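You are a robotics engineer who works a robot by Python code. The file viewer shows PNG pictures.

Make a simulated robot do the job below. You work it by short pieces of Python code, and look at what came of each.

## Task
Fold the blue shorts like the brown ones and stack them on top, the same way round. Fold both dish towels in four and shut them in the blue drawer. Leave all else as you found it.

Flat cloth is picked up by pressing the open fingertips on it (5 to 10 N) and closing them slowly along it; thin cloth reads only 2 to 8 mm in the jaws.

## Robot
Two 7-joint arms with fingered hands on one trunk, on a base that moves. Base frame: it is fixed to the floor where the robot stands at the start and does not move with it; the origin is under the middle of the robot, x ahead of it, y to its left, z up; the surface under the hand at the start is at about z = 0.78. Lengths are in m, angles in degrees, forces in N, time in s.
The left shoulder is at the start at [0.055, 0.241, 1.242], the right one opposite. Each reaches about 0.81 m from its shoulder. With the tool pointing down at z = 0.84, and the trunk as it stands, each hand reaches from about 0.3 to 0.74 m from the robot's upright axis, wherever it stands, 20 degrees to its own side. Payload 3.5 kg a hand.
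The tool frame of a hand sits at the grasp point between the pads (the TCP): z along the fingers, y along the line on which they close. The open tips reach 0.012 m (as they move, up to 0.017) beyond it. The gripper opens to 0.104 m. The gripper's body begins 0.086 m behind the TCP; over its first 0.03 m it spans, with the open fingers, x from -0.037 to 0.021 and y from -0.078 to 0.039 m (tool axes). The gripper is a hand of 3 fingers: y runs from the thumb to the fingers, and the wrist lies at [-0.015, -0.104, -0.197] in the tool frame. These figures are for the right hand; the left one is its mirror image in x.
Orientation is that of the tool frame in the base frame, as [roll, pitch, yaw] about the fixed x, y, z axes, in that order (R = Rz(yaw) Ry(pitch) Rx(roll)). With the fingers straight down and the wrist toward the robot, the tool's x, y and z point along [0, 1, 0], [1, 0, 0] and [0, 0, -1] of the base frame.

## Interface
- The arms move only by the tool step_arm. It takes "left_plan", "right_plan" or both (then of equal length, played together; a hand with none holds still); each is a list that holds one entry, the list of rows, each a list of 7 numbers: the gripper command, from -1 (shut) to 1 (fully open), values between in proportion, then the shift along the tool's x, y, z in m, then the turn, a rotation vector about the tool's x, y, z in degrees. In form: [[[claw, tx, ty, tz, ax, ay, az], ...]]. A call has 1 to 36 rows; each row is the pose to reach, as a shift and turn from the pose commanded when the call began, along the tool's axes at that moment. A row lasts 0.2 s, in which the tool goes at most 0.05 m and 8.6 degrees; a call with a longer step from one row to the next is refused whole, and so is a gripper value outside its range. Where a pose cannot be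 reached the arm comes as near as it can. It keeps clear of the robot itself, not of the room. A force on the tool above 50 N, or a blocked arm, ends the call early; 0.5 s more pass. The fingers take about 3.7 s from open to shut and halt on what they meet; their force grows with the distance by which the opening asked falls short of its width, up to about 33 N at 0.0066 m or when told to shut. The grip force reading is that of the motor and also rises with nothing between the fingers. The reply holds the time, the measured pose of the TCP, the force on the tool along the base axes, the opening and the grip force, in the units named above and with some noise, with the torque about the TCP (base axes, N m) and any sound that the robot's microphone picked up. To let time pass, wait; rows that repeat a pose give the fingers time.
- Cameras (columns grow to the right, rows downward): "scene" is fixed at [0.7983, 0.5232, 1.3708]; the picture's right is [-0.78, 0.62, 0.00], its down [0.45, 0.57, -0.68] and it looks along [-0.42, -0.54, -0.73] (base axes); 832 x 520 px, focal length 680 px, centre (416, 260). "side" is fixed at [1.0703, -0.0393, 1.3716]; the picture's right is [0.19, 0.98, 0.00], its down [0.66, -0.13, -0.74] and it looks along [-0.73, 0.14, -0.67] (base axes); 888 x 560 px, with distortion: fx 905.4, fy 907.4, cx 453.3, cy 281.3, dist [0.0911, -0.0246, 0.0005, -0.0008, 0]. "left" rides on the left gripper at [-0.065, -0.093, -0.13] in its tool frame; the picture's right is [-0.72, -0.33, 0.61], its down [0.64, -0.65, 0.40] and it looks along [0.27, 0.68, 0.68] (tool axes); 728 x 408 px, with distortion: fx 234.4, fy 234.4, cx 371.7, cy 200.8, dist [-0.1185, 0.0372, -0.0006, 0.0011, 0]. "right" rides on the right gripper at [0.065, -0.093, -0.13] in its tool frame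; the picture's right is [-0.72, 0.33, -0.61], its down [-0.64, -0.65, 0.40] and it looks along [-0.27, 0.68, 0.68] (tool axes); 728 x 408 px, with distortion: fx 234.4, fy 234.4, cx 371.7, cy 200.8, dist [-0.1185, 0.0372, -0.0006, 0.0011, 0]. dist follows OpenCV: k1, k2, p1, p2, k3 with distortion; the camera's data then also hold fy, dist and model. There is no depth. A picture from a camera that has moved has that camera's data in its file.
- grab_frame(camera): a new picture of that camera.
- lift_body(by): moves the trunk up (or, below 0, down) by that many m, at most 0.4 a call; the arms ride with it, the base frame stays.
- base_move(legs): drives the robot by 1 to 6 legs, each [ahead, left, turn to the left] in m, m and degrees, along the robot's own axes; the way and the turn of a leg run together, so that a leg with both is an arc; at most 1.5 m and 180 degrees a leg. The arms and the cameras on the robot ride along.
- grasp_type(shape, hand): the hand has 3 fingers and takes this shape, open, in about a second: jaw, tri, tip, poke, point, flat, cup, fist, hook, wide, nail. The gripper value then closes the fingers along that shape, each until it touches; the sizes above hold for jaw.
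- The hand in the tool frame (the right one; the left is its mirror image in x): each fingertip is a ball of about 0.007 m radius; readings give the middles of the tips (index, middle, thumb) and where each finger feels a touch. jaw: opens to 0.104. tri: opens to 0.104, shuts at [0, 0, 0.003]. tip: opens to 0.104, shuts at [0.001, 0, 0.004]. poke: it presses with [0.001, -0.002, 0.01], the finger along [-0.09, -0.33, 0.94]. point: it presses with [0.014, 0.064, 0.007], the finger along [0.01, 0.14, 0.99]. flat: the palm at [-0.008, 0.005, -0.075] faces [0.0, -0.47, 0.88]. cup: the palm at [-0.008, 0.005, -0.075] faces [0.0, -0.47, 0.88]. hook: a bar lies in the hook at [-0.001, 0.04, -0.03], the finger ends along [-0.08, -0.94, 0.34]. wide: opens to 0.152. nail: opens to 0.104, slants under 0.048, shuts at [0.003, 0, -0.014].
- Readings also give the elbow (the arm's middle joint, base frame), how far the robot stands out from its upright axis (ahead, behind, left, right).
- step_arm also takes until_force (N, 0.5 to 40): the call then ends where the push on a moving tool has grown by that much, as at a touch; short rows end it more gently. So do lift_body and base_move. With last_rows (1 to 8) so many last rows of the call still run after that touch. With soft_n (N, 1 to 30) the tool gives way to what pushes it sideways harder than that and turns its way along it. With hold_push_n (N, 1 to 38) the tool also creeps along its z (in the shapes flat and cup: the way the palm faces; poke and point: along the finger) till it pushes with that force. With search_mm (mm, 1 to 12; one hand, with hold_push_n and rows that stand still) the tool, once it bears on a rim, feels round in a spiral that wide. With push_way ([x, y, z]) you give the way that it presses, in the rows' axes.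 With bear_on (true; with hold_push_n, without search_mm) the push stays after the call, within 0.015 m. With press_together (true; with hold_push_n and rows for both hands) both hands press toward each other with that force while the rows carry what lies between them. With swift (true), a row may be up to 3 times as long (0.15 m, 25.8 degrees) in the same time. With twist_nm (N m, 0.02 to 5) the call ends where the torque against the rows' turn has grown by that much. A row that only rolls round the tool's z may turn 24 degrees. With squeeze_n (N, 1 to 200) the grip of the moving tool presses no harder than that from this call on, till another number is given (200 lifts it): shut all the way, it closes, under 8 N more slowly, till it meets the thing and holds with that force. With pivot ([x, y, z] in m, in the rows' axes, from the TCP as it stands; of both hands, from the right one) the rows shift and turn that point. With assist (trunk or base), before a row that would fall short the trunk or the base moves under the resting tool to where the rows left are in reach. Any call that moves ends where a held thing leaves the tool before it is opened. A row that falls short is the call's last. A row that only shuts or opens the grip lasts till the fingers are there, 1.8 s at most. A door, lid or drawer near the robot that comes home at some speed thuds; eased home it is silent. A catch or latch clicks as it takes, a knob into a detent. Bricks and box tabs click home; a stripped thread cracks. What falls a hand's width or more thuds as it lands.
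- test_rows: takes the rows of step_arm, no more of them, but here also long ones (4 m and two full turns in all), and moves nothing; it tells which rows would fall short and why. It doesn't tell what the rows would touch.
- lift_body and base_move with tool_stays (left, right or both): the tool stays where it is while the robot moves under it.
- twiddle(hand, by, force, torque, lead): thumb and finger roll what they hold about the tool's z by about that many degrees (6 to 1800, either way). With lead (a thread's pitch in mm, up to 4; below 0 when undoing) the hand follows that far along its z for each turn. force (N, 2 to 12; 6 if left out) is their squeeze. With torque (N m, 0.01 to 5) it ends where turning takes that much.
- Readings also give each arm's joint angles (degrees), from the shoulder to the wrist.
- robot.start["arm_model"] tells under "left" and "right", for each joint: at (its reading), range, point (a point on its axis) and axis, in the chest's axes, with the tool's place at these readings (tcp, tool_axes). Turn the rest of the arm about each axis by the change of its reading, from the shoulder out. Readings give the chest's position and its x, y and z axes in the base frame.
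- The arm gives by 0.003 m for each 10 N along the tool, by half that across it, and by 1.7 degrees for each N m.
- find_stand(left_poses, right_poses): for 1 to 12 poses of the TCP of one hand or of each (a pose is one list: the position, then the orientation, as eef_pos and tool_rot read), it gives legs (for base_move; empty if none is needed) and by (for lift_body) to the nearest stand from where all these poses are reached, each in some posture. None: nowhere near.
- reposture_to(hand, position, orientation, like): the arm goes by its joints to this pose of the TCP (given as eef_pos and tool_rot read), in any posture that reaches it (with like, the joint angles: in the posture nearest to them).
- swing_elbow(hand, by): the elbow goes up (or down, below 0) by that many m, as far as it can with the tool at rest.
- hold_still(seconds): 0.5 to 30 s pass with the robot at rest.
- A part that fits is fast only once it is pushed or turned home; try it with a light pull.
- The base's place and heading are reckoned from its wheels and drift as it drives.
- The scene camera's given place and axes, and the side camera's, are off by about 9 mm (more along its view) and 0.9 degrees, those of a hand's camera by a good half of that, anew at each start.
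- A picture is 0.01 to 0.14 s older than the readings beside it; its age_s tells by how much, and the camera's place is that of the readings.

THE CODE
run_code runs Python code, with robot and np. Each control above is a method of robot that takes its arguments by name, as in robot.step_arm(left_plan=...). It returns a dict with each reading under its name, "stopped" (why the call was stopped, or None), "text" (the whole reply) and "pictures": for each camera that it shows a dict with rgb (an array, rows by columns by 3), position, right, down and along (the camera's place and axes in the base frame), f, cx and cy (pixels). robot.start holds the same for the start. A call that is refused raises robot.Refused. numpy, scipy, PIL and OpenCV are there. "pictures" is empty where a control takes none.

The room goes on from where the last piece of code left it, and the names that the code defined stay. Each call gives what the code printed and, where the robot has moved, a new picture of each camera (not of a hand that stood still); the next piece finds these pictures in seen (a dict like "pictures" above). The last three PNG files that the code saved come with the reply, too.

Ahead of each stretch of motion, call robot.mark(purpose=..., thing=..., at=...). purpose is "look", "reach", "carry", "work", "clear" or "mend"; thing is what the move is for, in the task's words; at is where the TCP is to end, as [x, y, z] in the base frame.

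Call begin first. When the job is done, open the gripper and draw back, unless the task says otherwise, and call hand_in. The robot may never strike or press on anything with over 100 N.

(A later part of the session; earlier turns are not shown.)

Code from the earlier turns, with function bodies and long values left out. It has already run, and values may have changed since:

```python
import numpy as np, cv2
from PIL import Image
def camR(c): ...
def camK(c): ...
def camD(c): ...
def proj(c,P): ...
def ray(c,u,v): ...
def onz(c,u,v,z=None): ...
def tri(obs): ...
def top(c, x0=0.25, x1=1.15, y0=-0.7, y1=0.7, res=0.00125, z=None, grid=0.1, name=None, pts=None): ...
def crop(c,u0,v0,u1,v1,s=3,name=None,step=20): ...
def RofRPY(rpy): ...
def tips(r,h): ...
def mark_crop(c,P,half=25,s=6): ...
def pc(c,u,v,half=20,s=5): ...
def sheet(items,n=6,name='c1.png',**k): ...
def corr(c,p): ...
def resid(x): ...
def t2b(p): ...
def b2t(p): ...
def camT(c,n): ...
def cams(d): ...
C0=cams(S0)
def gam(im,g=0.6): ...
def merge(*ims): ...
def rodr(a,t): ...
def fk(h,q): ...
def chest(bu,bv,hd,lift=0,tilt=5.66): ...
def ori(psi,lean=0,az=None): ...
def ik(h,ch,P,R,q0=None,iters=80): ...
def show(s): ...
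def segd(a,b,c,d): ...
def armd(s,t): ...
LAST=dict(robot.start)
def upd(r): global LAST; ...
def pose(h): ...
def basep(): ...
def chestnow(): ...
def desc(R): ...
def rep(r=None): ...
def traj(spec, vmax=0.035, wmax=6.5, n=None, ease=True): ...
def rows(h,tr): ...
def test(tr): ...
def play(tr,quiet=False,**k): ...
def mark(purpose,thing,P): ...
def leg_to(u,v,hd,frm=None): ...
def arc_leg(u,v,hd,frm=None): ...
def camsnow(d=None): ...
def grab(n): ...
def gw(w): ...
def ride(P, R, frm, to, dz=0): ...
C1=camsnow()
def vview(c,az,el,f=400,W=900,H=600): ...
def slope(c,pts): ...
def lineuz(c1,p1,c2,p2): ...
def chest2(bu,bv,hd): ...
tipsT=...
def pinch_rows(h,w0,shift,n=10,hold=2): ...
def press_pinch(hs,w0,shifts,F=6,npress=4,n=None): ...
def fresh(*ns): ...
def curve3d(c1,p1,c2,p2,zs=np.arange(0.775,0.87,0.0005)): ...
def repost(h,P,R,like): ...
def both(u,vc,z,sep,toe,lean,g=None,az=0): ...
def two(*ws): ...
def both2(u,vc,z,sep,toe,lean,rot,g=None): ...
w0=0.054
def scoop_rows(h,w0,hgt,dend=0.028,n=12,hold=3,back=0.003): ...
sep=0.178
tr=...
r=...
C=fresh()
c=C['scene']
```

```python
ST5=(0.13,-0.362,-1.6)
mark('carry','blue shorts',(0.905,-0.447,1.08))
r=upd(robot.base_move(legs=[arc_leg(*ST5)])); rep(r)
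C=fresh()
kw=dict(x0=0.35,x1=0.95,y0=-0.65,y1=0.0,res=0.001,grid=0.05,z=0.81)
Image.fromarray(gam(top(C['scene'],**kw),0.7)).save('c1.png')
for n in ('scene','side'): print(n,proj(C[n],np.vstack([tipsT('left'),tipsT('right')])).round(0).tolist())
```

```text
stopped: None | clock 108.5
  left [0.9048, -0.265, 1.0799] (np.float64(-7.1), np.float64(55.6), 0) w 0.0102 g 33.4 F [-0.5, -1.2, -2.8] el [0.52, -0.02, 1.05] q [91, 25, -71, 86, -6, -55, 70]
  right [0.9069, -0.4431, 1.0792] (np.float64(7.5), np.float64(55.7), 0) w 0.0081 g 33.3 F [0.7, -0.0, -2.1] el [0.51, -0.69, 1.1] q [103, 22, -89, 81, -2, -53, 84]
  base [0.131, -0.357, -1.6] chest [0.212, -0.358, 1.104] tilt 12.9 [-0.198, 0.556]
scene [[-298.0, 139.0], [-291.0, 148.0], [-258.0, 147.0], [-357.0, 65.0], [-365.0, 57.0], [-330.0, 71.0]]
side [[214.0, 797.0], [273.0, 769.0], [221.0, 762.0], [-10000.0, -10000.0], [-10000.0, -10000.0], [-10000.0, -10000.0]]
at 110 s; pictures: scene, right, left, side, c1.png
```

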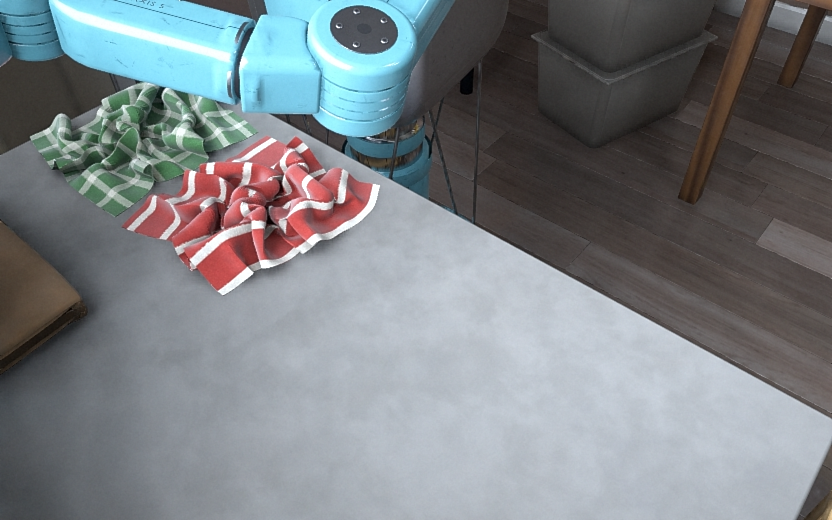

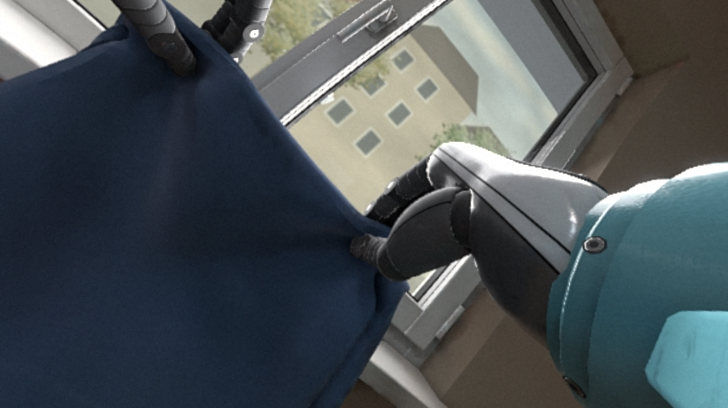

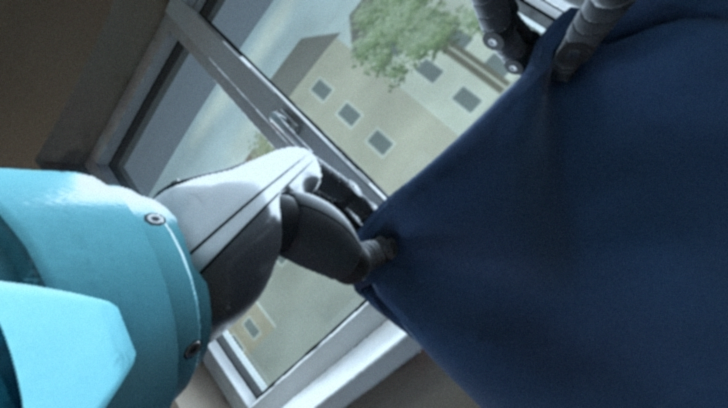

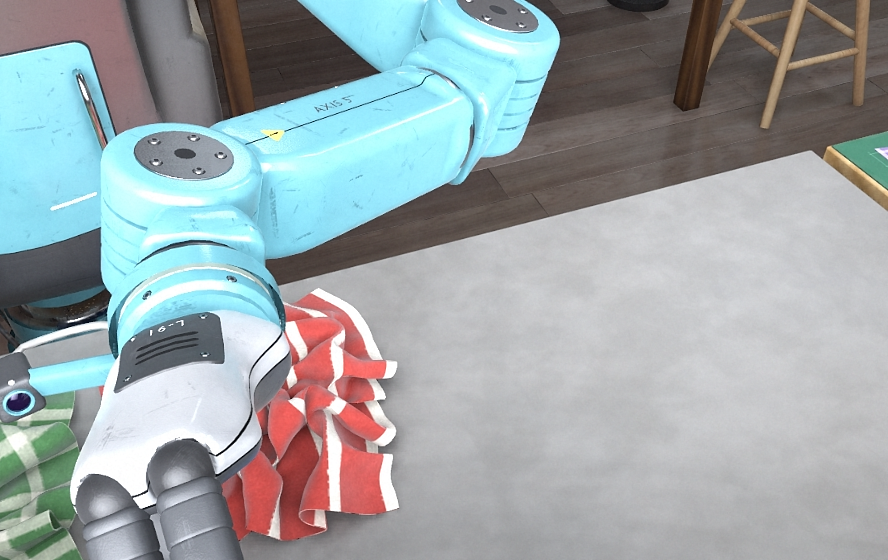

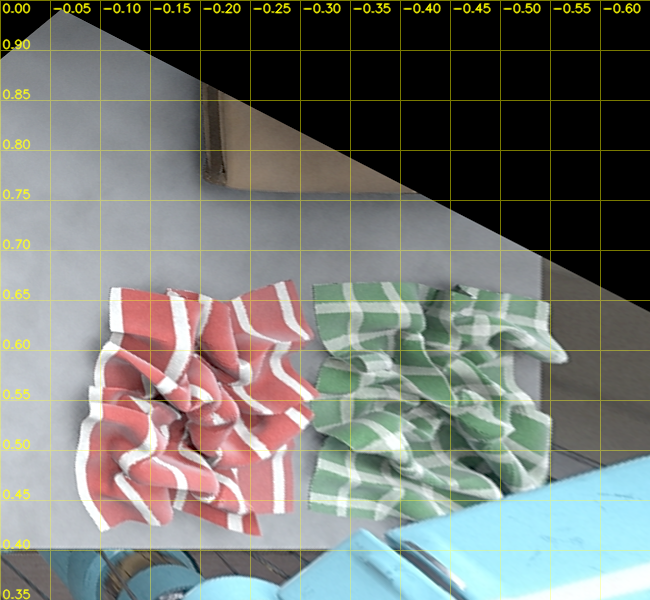

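```python
vc=-0.358
tr=traj(two(both2(0.995,vc,1.075,sep,7,58,0),both2(0.995,vc,1.045,sep,7,58,0),both2(0.965,vc,1.015,sep,7,57,0),both2(0.89,vc,0.955,sep,7,52,0),both2(0.83,vc,0.895,sep,7,44,0),both2(0.80,vc,0.86,sep,7,38,0)),vmax=0.02)
r=test(tr)
if 'short' not in r['text']:
    mark('carry','blue shorts',(0.785,-0.447,0.835))
    r=play(tr)
    C=fresh()
    kw=dict(x0=0.55,x1=1.1,y0=-0.62,y1=-0.1,res=0.001,grid=0.05,z=0.815)
    Image.fromarray(gam(top(C['scene'],**kw),0.7)).save('c1.png')
    Image.fromarray(gam(np.hstack([top(C['left'],**kw),top(C['right'],**kw)]),0.5)).save('c2.png')
```

```text
23 rows: every row is in reach
left fingertips at the last pose, as now bent (base frame): [[0.853, -0.108, 0.865], [0.849, -0.091, 0.866], [0.834, -0.108, 0.856]]
right fingertips at the last pose, as now bent (base frame): [[0.883, -0.27, 0.865], [0.887, -0.284, 0.867], [0.87, -0.278, 0.857]]
stopped: None | clock 115.0
  left joints allow a turn about the tool's z of : [80.0, -160.0]
  right joints allow a turn about the tool's z of : [160.0, -350.0]
  left [0.8, -0.2691, 0.8602] (np.float64(-7.1), np.float64(37.7), 0) w 0.0087 g 33.1 F [-0.5, -1.6, -0.2] el [0.47, 0.01, 0.95] q [69, 31, -74, 102, -10, -65, 75]
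  right [0.7997, -0.4476, 0.8607] (np.float64(7.0), np.float64(38.2), 0) w 0.0078 g 33.5 F [0.7, -0.1, -0.5] el [0.49, -0.73, 1.01] q [83, 29, -93, 100, -7, -66, 89]
  base [0.131, -0.357, -1.6] chest [0.212, -0.359, 1.105] tilt 12.9 [-0.198, 0.556]
at 115 s; pictures: scene, right, left, side, c1.png, c2.png
```

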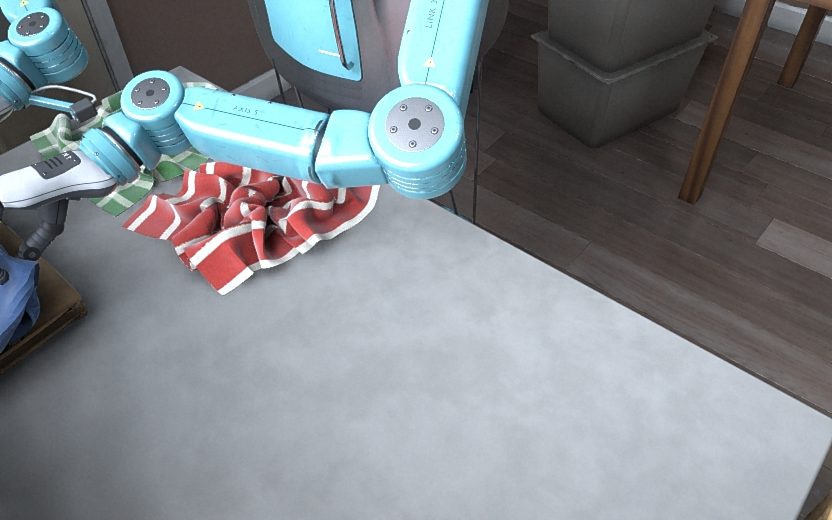

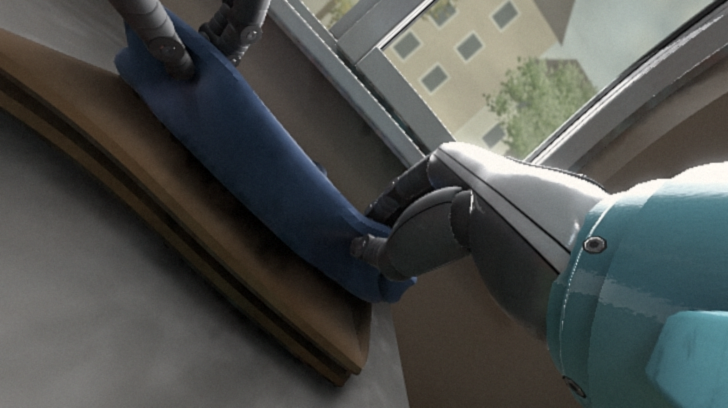

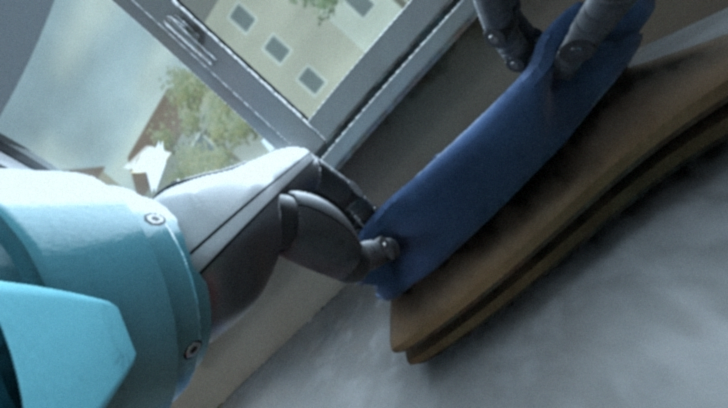

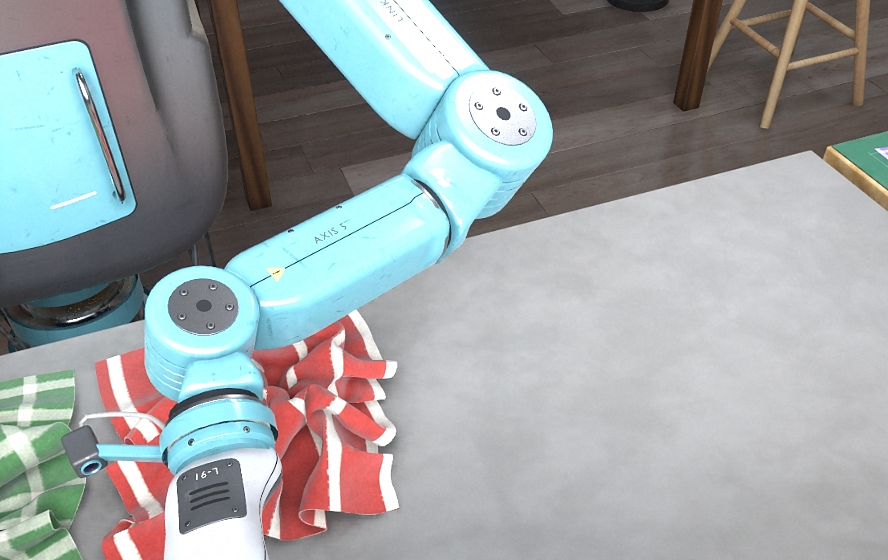

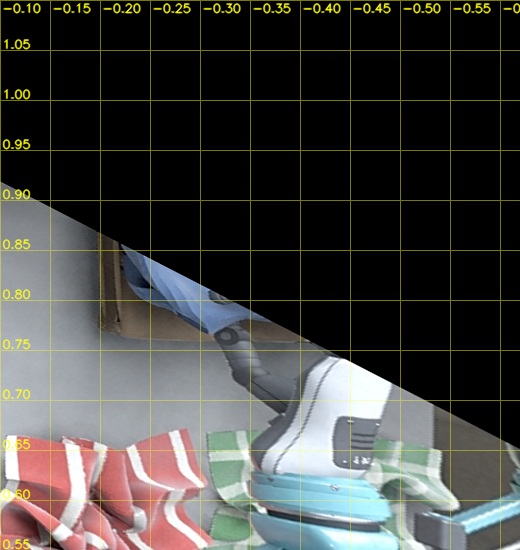

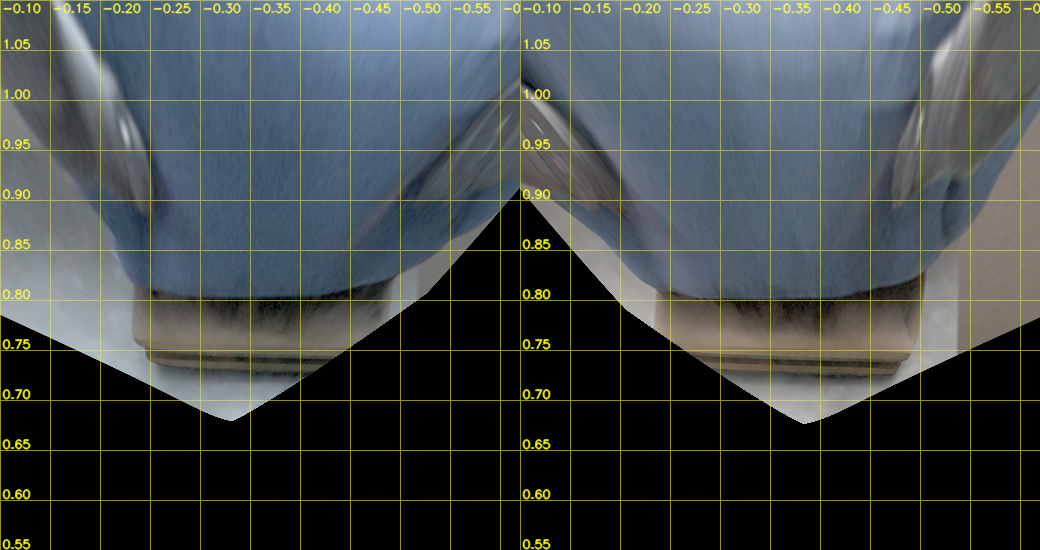

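```python
Image.fromarray(gam(np.vstack([vview(C['left'],15,-25,f=500,W=1000,H=420)['rgb'],vview(C['right'],-15,-25,f=500,W=1000,H=420)['rgb']]),0.45)).save('c1.png')
Image.fromarray(gam(crop(C['scene'],0,220,130,380,s=6),0.5)).save('c2.png')
print(tri([(C['left'],392,350),(C['scene'],80,299)]),onz(C['left'],408,362,0.782),onz(C['right'],360,373,0.81),onz(C['right'],340,386,0.782))
```

```text
(array([ 0.76557786, -0.22854874,  0.81000934]), [0.0015047678511689398, 0.0015047678511687784]) [ 0.78249417 -0.21838459  0.782     ] [ 0.74978863 -0.49452887  0.81      ] [ 0.76118203 -0.50331058  0.782     ]
at 115 s; pictures: c1.png, c2.png
```

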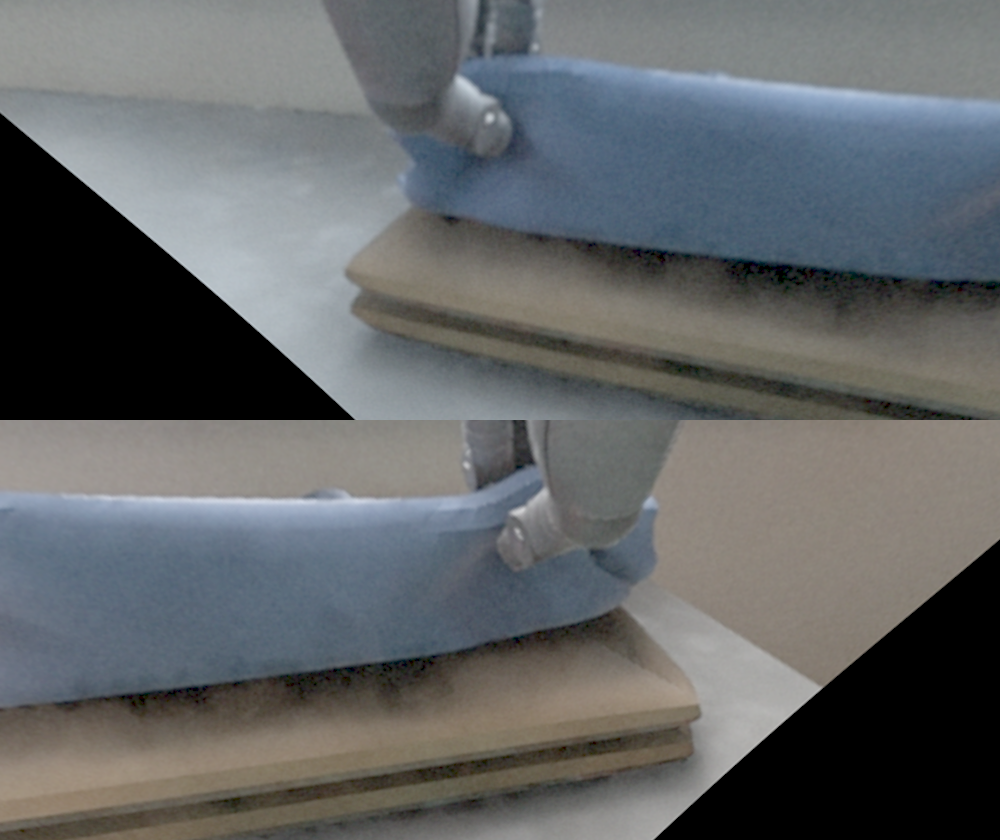

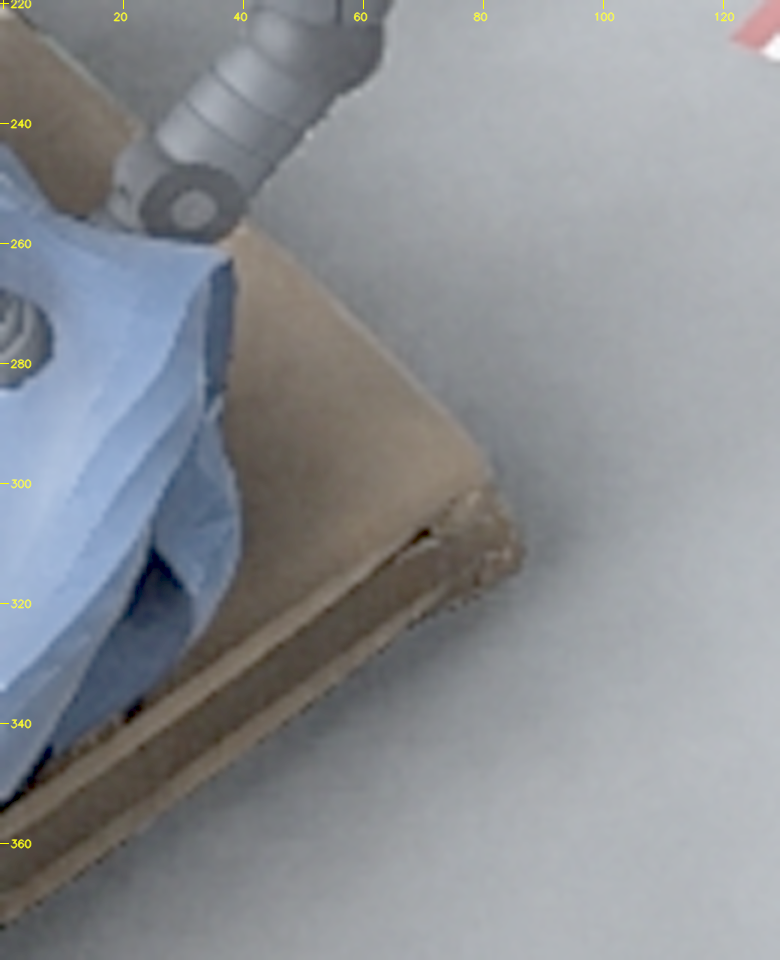

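```python
tr=traj(two(both2(0.79,vc,0.845,sep,7,38,0),both2(0.784,vc,0.833,sep,7,38,0),both2(0.783,vc,0.835,sep,7,38,0,gw(0.018)),both2(0.776,vc,0.841,sep,7,38,0,gw(0.04)),both2(0.735,vc,0.862,sep+0.01,7,36,0,gw(0.055)),both2(0.70,vc,0.93,sep+0.03,7,25,0,gw(0.06))),vmax=0.02)
r=test(tr)
if 'short' not in r['text']:
    mark('clear','blue shorts',(0.70,-0.46,0.93))
    r=play(tr)
    C=fresh()
    kw=dict(x0=0.55,x1=1.1,y0=-0.62,y1=-0.1,res=0.001,grid=0.05,z=0.825)
    Image.fromarray(gam(crop(C['scene'],0,180,160,400,s=4),0.6)).save('c1.png')
    Image.fromarray(gam(np.hstack([top(C['left'],**kw),top(C['right'],**kw)]),0.5)).save('c2.png')
```

```text
17 rows: every row is in reach
left fingertips at the last pose, as now bent (base frame): [[0.752, -0.114, 0.931], [0.748, -0.098, 0.932], [0.732, -0.114, 0.926]]
right fingertips at the last pose, as now bent (base frame): [[0.789, -0.304, 0.931], [0.794, -0.318, 0.933], [0.775, -0.312, 0.927]]
stopped: None | clock 119.3
  left joints allow a turn about the tool's z of : [240.0, -30.0]
  right joints allow a turn about the tool's z of : [40.0, -240.0]
  left [0.7002, -0.2542, 0.9292] (np.float64(-7.0), np.float64(25.3), 0) w 0.0588 g 0.1 F [-0.3, -0.3, -0.7] el [0.47, 0.04, 0.99] q [74, 37, -67, 127, 14, -90, 66]
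  right [0.7001, -0.4616, 0.9299] (np.float64(7.1), np.float64(24.9), 0) w 0.0582 g 0.0 F [0.3, -0.4, -0.9] el [0.48, -0.77, 1.05] q [92, 37, -85, 125, 21, -84, 80]
  base [0.131, -0.357, -1.6] chest [0.212, -0.359, 1.104] tilt 12.9 [-0.198, 0.556]
at 119 s; pictures: scene, right, left, side, c1.png, c2.png
```

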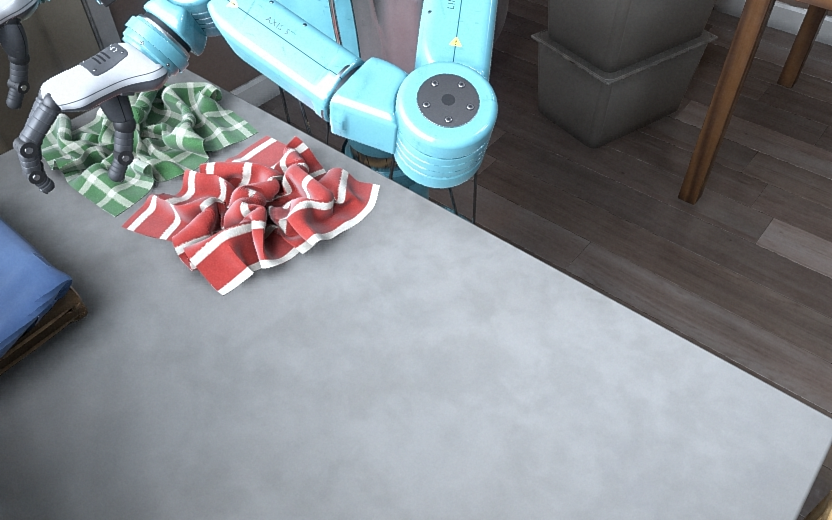

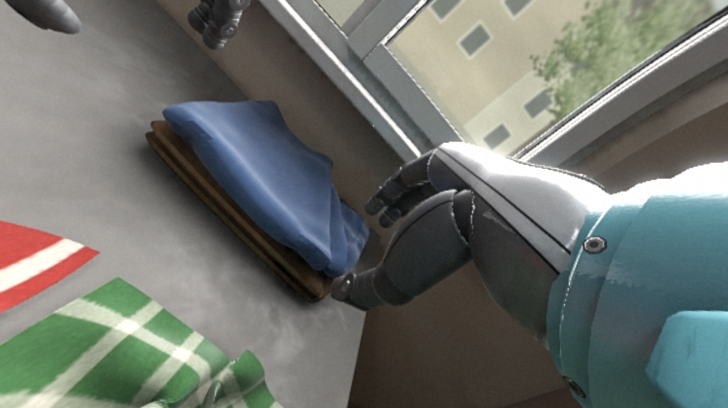

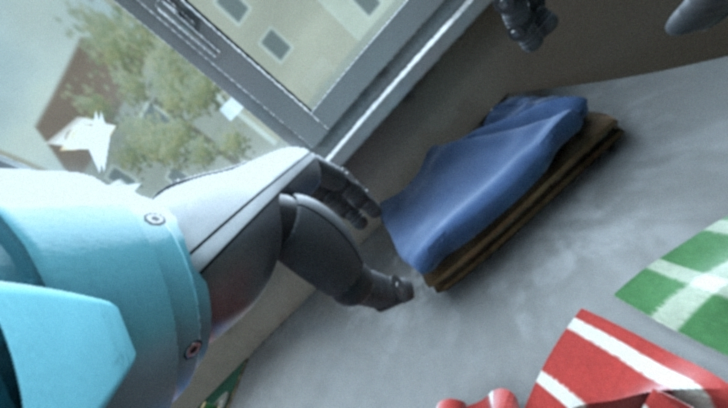

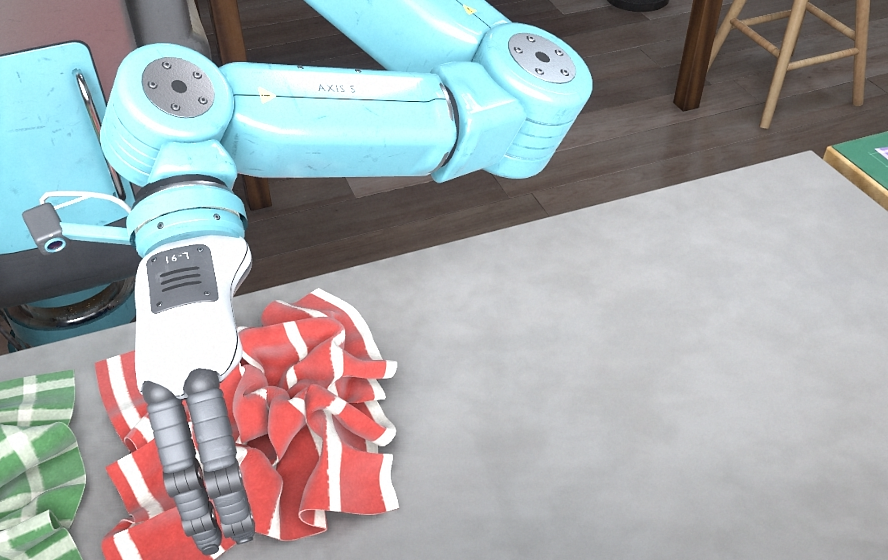

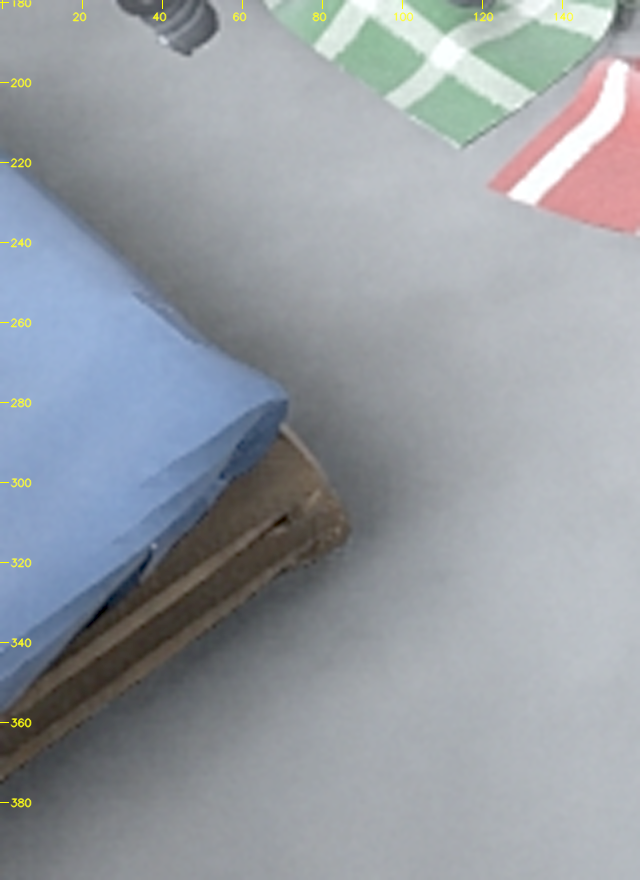

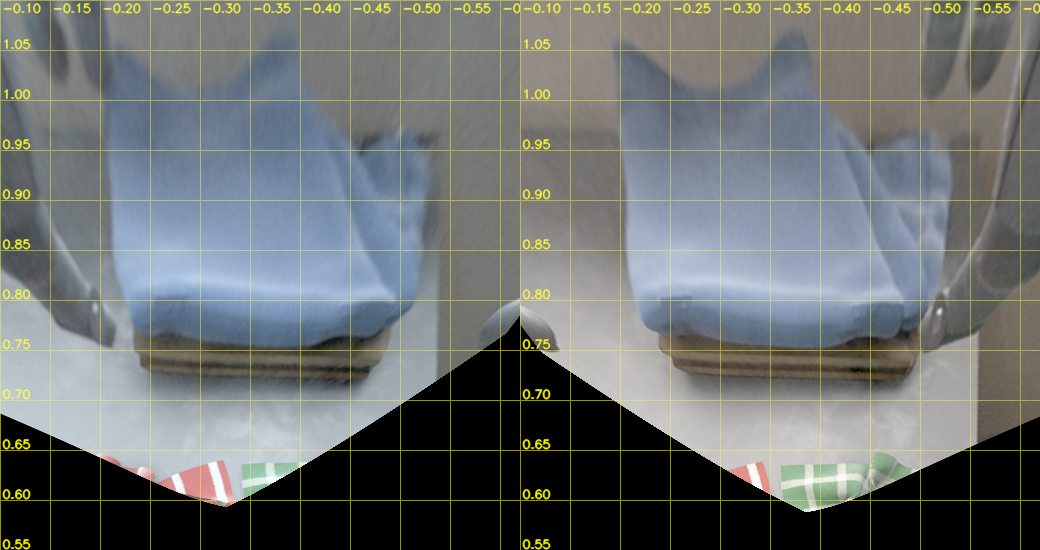

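```python
rep()
C=fresh()
print('blue far-left',tri([(C['left'],381,203),(C['right'],272,101)]))
print('blue waist right',tri([(C['left'],430,149),(C['right'],333,162)]))
print('blue near-left',tri([(C['left'],424,272),(C['right'],163,112),(C['scene'],71,280)]))
kw=dict(x0=0.35,x1=0.72,y0=-0.64,y1=-0.05,res=0.0005,grid=0.05,z=0.783)
Image.fromarray(top(C1['scene'],**kw)).save('c1.png')
Image.fromarray(top(C['scene'],**kw)).save('c2.png')
Image.fromarray(gam(top(C1['right'],**kw),0.8)).save('c3.png')
```

```text
  left [0.7002, -0.2542, 0.9292] (np.float64(-7.0), np.float64(25.3), 0) w 0.0588 g 0.1 F [-0.3, -0.3, -0.7] el [0.47, 0.04, 0.99] q [74, 37, -67, 127, 14, -90, 66]
  right [0.7001, -0.4616, 0.9299] (np.float64(7.1), np.float64(24.9), 0) w 0.0582 g 0.0 F [0.3, -0.4, -0.9] el [0.48, -0.77, 1.05] q [92, 37, -85, 125, 21, -84, 80]
  base [0.131, -0.357, -1.6] chest [0.212, -0.359, 1.104] tilt 12.9 [-0.198, 0.556]
blue far-left (array([ 0.96464951, -0.23375927,  0.85656625]), [0.0005440020537069469, 0.0005440020537064965])
blue waist right (array([ 1.06333105, -0.38319572,  0.82532525]), [0.0012707075074703254, 0.0012707075074701512])
blue near-left (array([ 0.76215586, -0.23740123,  0.83309773]), [0.002865784576286631, 0.0018878407609424805, 0.0024241314626046095])
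at 119 s; pictures: c1.png, c2.png, c3.png
```

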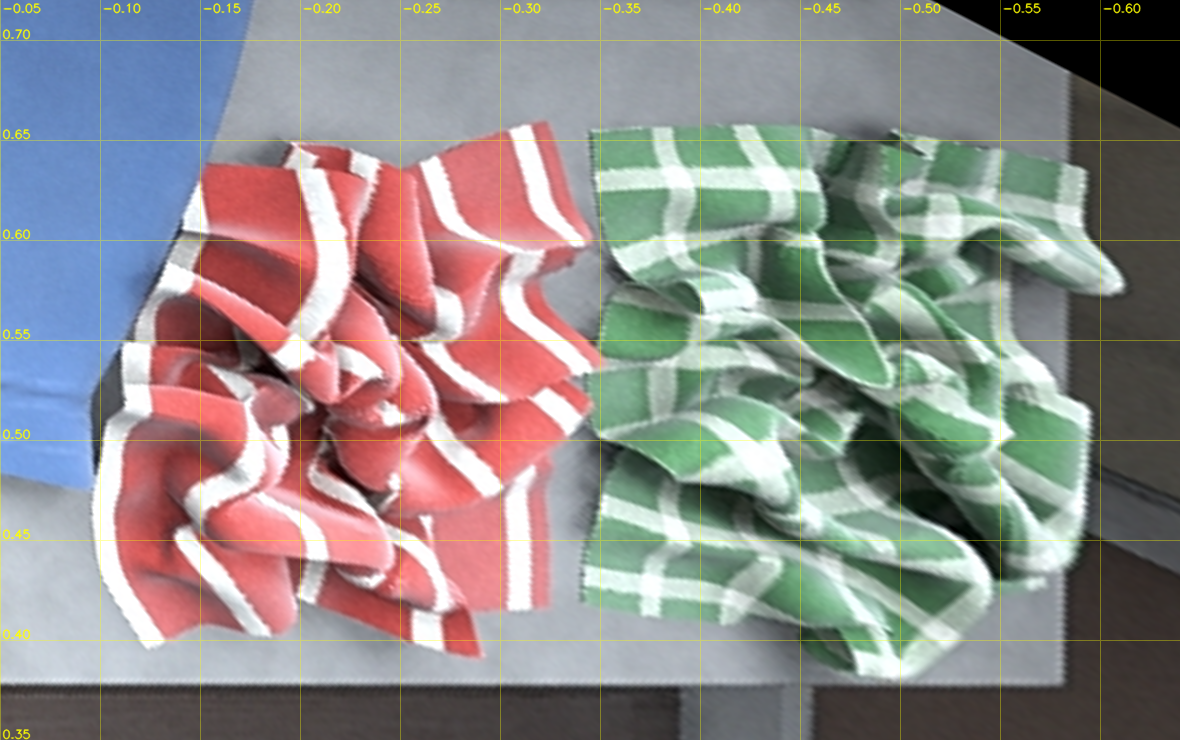

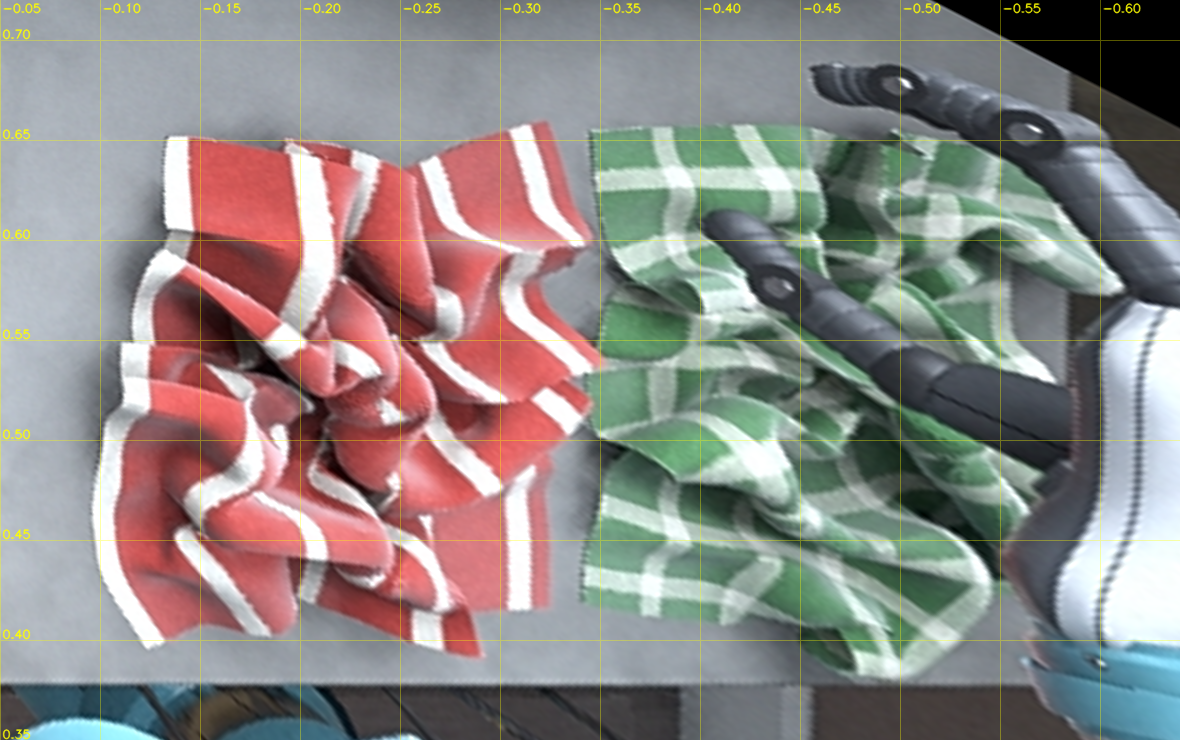

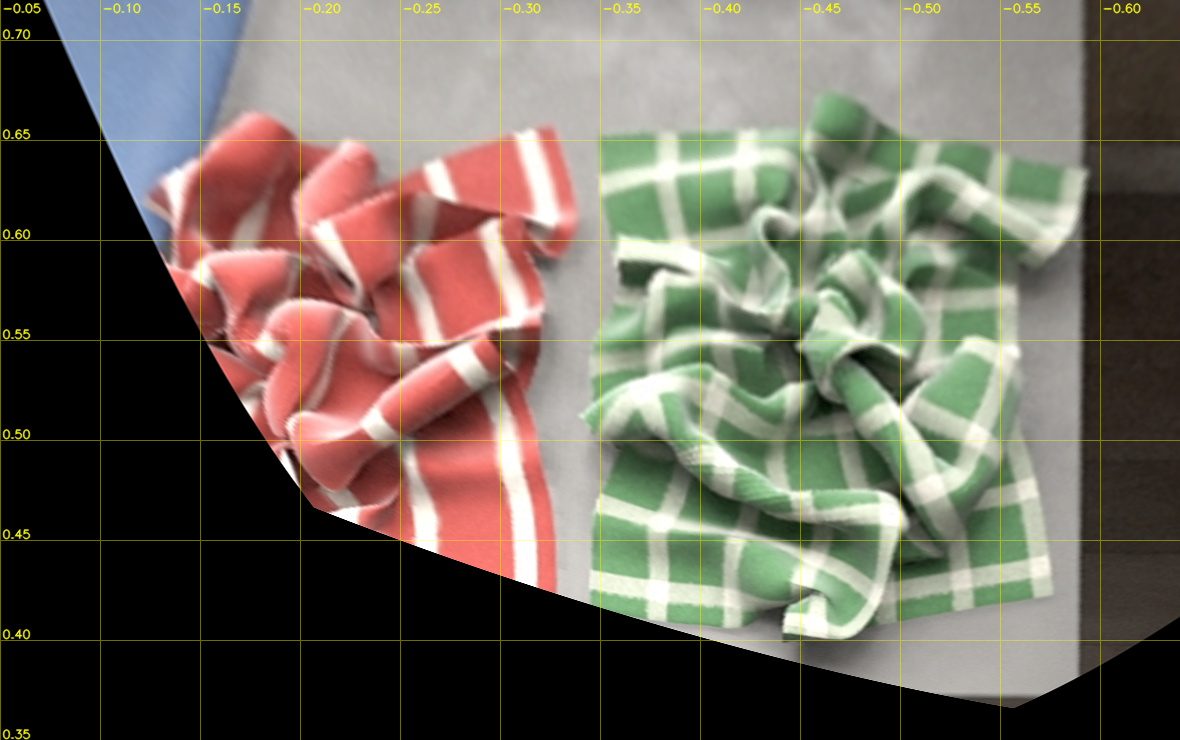

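```python
ST6=(-0.03,-0.222,0.0)
mark('reach','red dish towel',(0.42,-0.31,0.80))
r=upd(robot.base_move(legs=[arc_leg(*ST6)])); rep(r)
if not r['stopped']:
    r=upd(robot.lift_body(by=0.12,tool_stays='both')); rep(r)
C=fresh(); C6=C
kw=dict(x0=0.35,x1=0.72,y0=-0.40,y1=-0.05,res=0.0006,grid=0.05,z=0.782)
Image.fromarray(gam(np.hstack([top(C['left'],**kw),top(C['right'],**kw)]),0.8)).save('c1.png')
Image.fromarray(np.hstack([top(C1['side'],**kw),top(C['side'],**kw)])).save('c2.png')
kw=dict(x0=0.65,x1=1.12,y0=-0.62,y1=-0.15,res=0.001,grid=0.05,z=0.825)
Image.fromarray(gam(np.hstack([top(C['left'],**kw),top(C['right'],**kw)]),0.5)).save('c3.png')
```

```text
stopped: None | clock 121.2
  left [0.5333, -0.1037, 0.9293] (np.float64(-5.4), np.float64(25.3), 2) w 0.0588 g 0.0 F [-1.0, -0.5, -1.0] el [0.3, 0.18, 0.99] q [75, 37, -67, 127, 14, -90, 66]
  right [0.5384, -0.3109, 0.9301] (np.float64(8.5), np.float64(24.8), 2) w 0.0582 g 0.0 F [0.2, -0.4, -0.4] el [0.32, -0.62, 1.05] q [92, 37, -85, 125, 21, -84, 80]
  base [-0.033, -0.221, 0.4] chest [0.048, -0.221, 1.104] tilt 12.9 [-0.198, 0.556]
stopped: None | clock 123.7
  left [0.5331, -0.1036, 0.9279] (np.float64(-5.5), np.float64(25.2), 2) w 0.0588 g 0.1 F [-0.2, -0.4, -0.2] el [0.24, 0.17, 1.07] q [59, 35, -76, 110, 0, -71, 74]
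  right [0.5381, -0.3105, 0.9293] (np.float64(8.6), np.float64(24.7), 2) w 0.0582 g 0.0 F [-0.1, -0.4, -0.3] el [0.28, -0.6, 1.12] q [76, 34, -95, 108, 5, -69, 87]
  base [-0.034, -0.22, 0.4] chest [0.008, -0.221, 1.225] tilt 6.5 [-0.318, 0.436]
at 124 s; pictures: scene, right, left, side, c1.png, c2.png, c3.png
```

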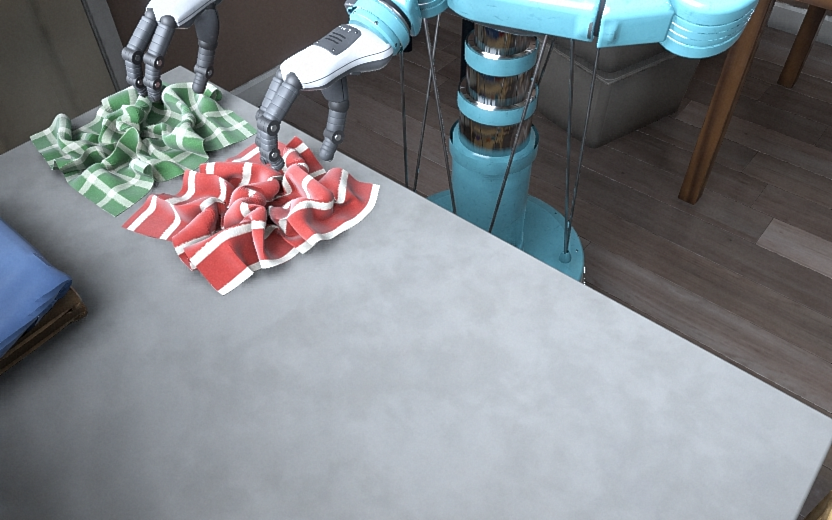

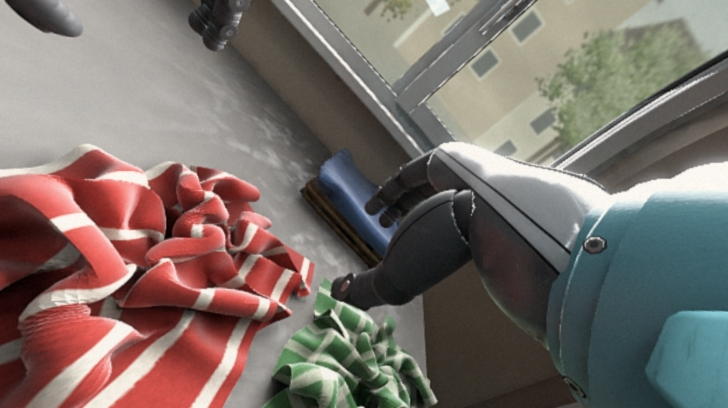

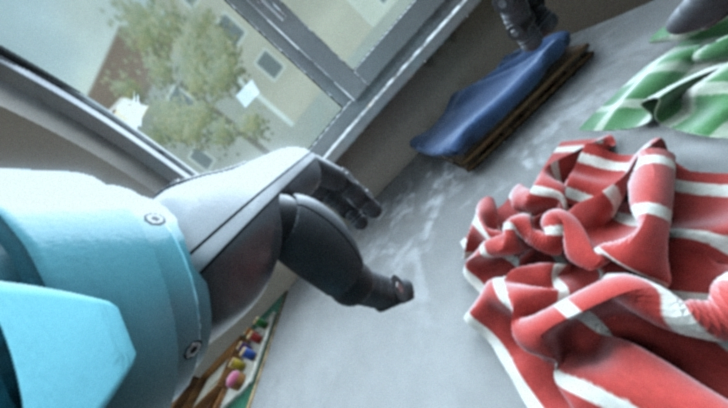

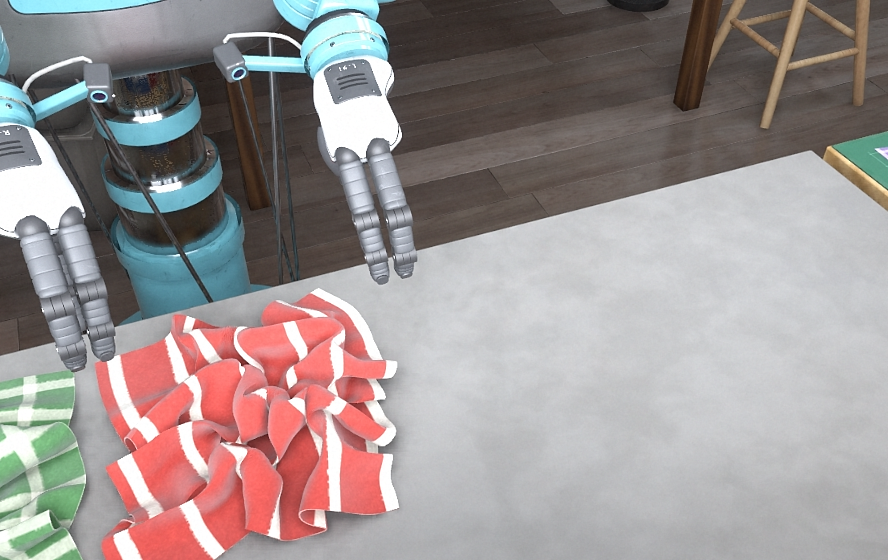

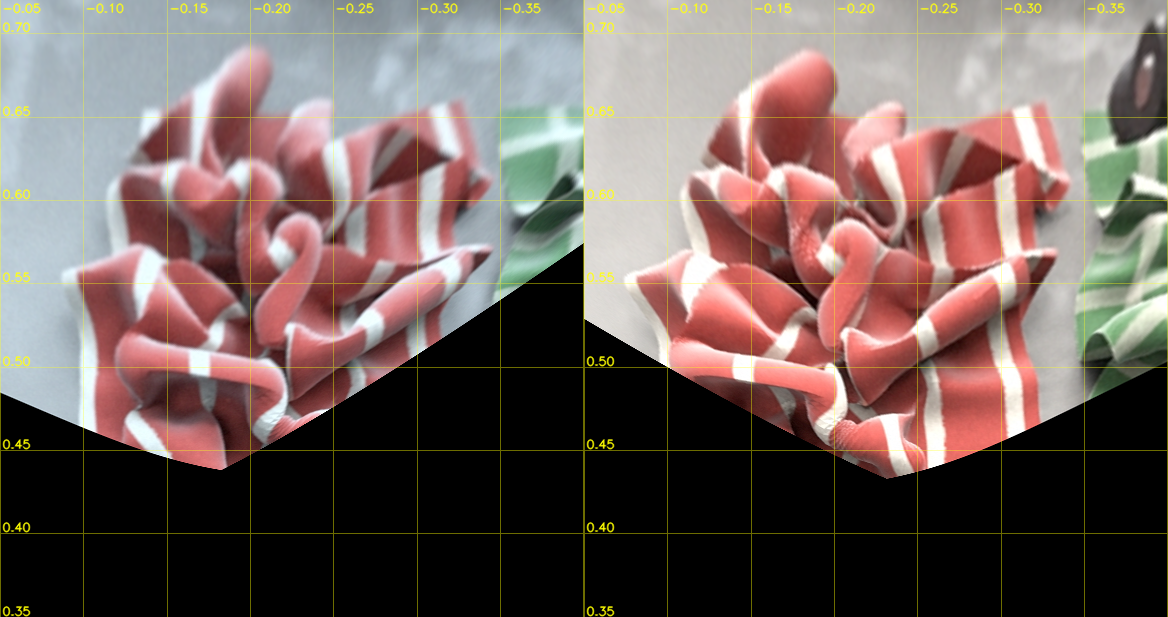

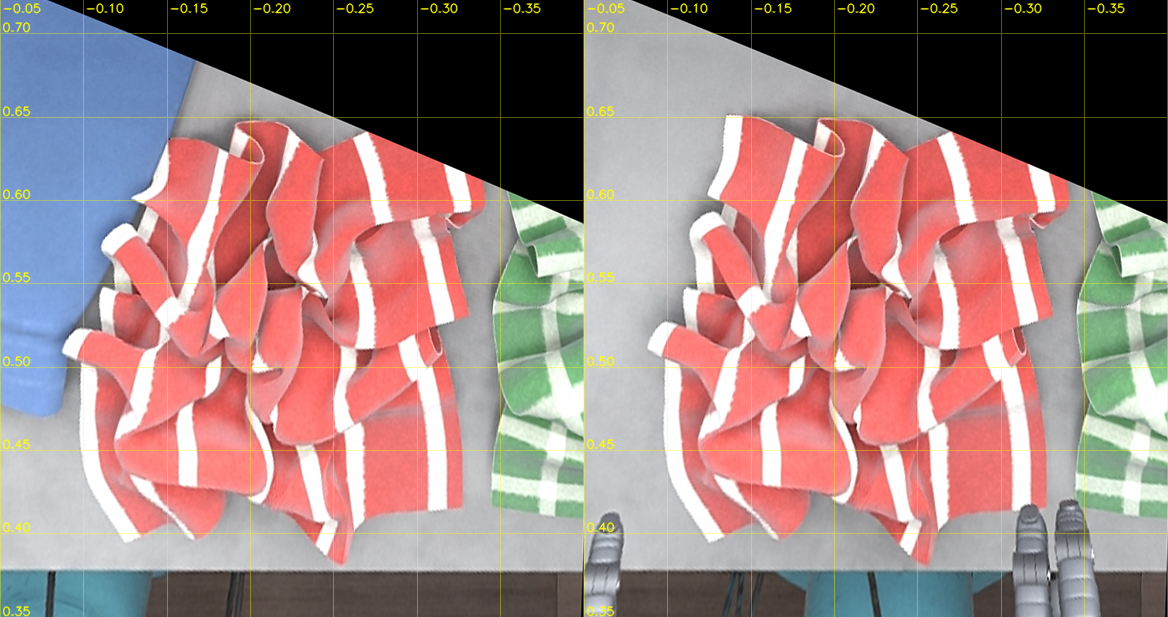

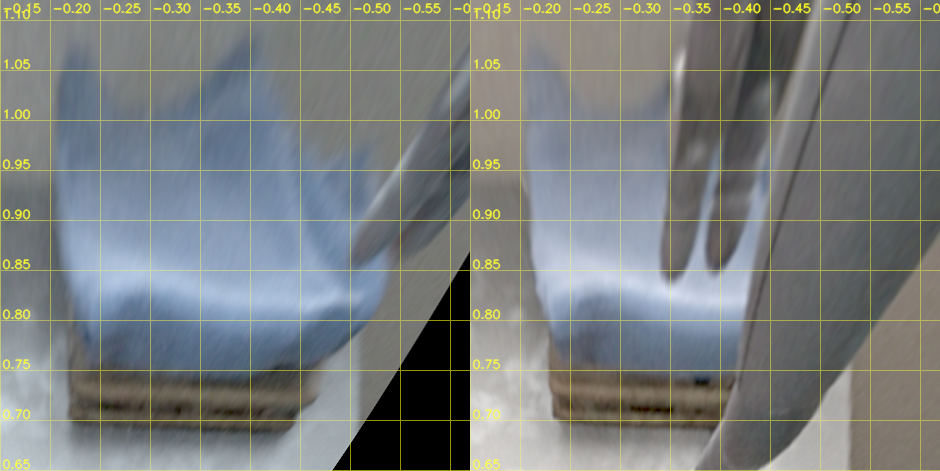

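```python
w0=0.036
Lg=np.array([0.428,-0.126,0.798]); Rg=np.array([0.442,-0.309,0.798])
tr=traj({'left':[((0.45,-0.12,0.885),ori(5,8,5),gw(0.045)),(Lg+[0,0,0.04],ori(10),gw(w0)),(Lg,None,None)],'right':[((0.46,-0.31,0.885),ori(15,8,15),gw(0.045)),(Rg+[0,0,0.04],ori(18),gw(w0)),(Rg,None,None)]},vmax=0.028)
r=test(tr)
if 'short' not in r['text']:
    mark('reach','red dish towel',Rg)
    r=play(tr); print(tipsT('left').round(4),tipsT('right').round(4))
    C=fresh()
    Image.fromarray(gam(np.hstack([crop(C['left'],310,150,490,330,s=3),crop(C['right'],270,150,450,330,s=3)]),0.8)).save('c2.png')
```

```text
9 rows: every row is in reach
left fingertips at the last pose, as now bent (base frame): [[0.482, -0.031, 0.795], [0.475, -0.015, 0.795], [0.411, -0.053, 0.796]]
right fingertips at the last pose, as now bent (base frame): [[0.524, -0.192, 0.794], [0.532, -0.207, 0.794], [0.463, -0.233, 0.795]]
stopped: None | clock 126.6
  left joints allow a turn about the tool's z of : [70.0, -50.0]
  right joints allow a turn about the tool's z of : [160.0, -50.0]
  left [0.4287, -0.127, 0.7995] (np.float64(9.9), np.float64(0.2), 36) w 0.0345 g 0.1 F [-0.6, 0.1, 0.3] el [0.22, 0.13, 1.01] q [48, 26, -76, 104, 9, -86, 83]
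  right [0.4427, -0.3098, 0.7983] (np.float64(18.0), np.float64(0.3), 63) w 0.033 g 0.1 F [0.4, 0.4, 0.5] el [0.26, -0.6, 1.1] q [70, 34, -101, 104, 23, -57, 76]
  base [-0.034, -0.22, 0.4] chest [0.008, -0.221, 1.223] tilt 6.5 [-0.318, 0.436]
[[ 0.4549 -0.1282  0.7958]
 [ 0.451  -0.1125  0.7957]
 [ 0.4038 -0.1317  0.7961]] [[ 0.4651 -0.2971  0.794 ]
 [ 0.4698 -0.3121  0.7939]
 [ 0.419  -0.3174  0.7955]]
at 127 s; pictures: scene, right, left, side, c2.png
```

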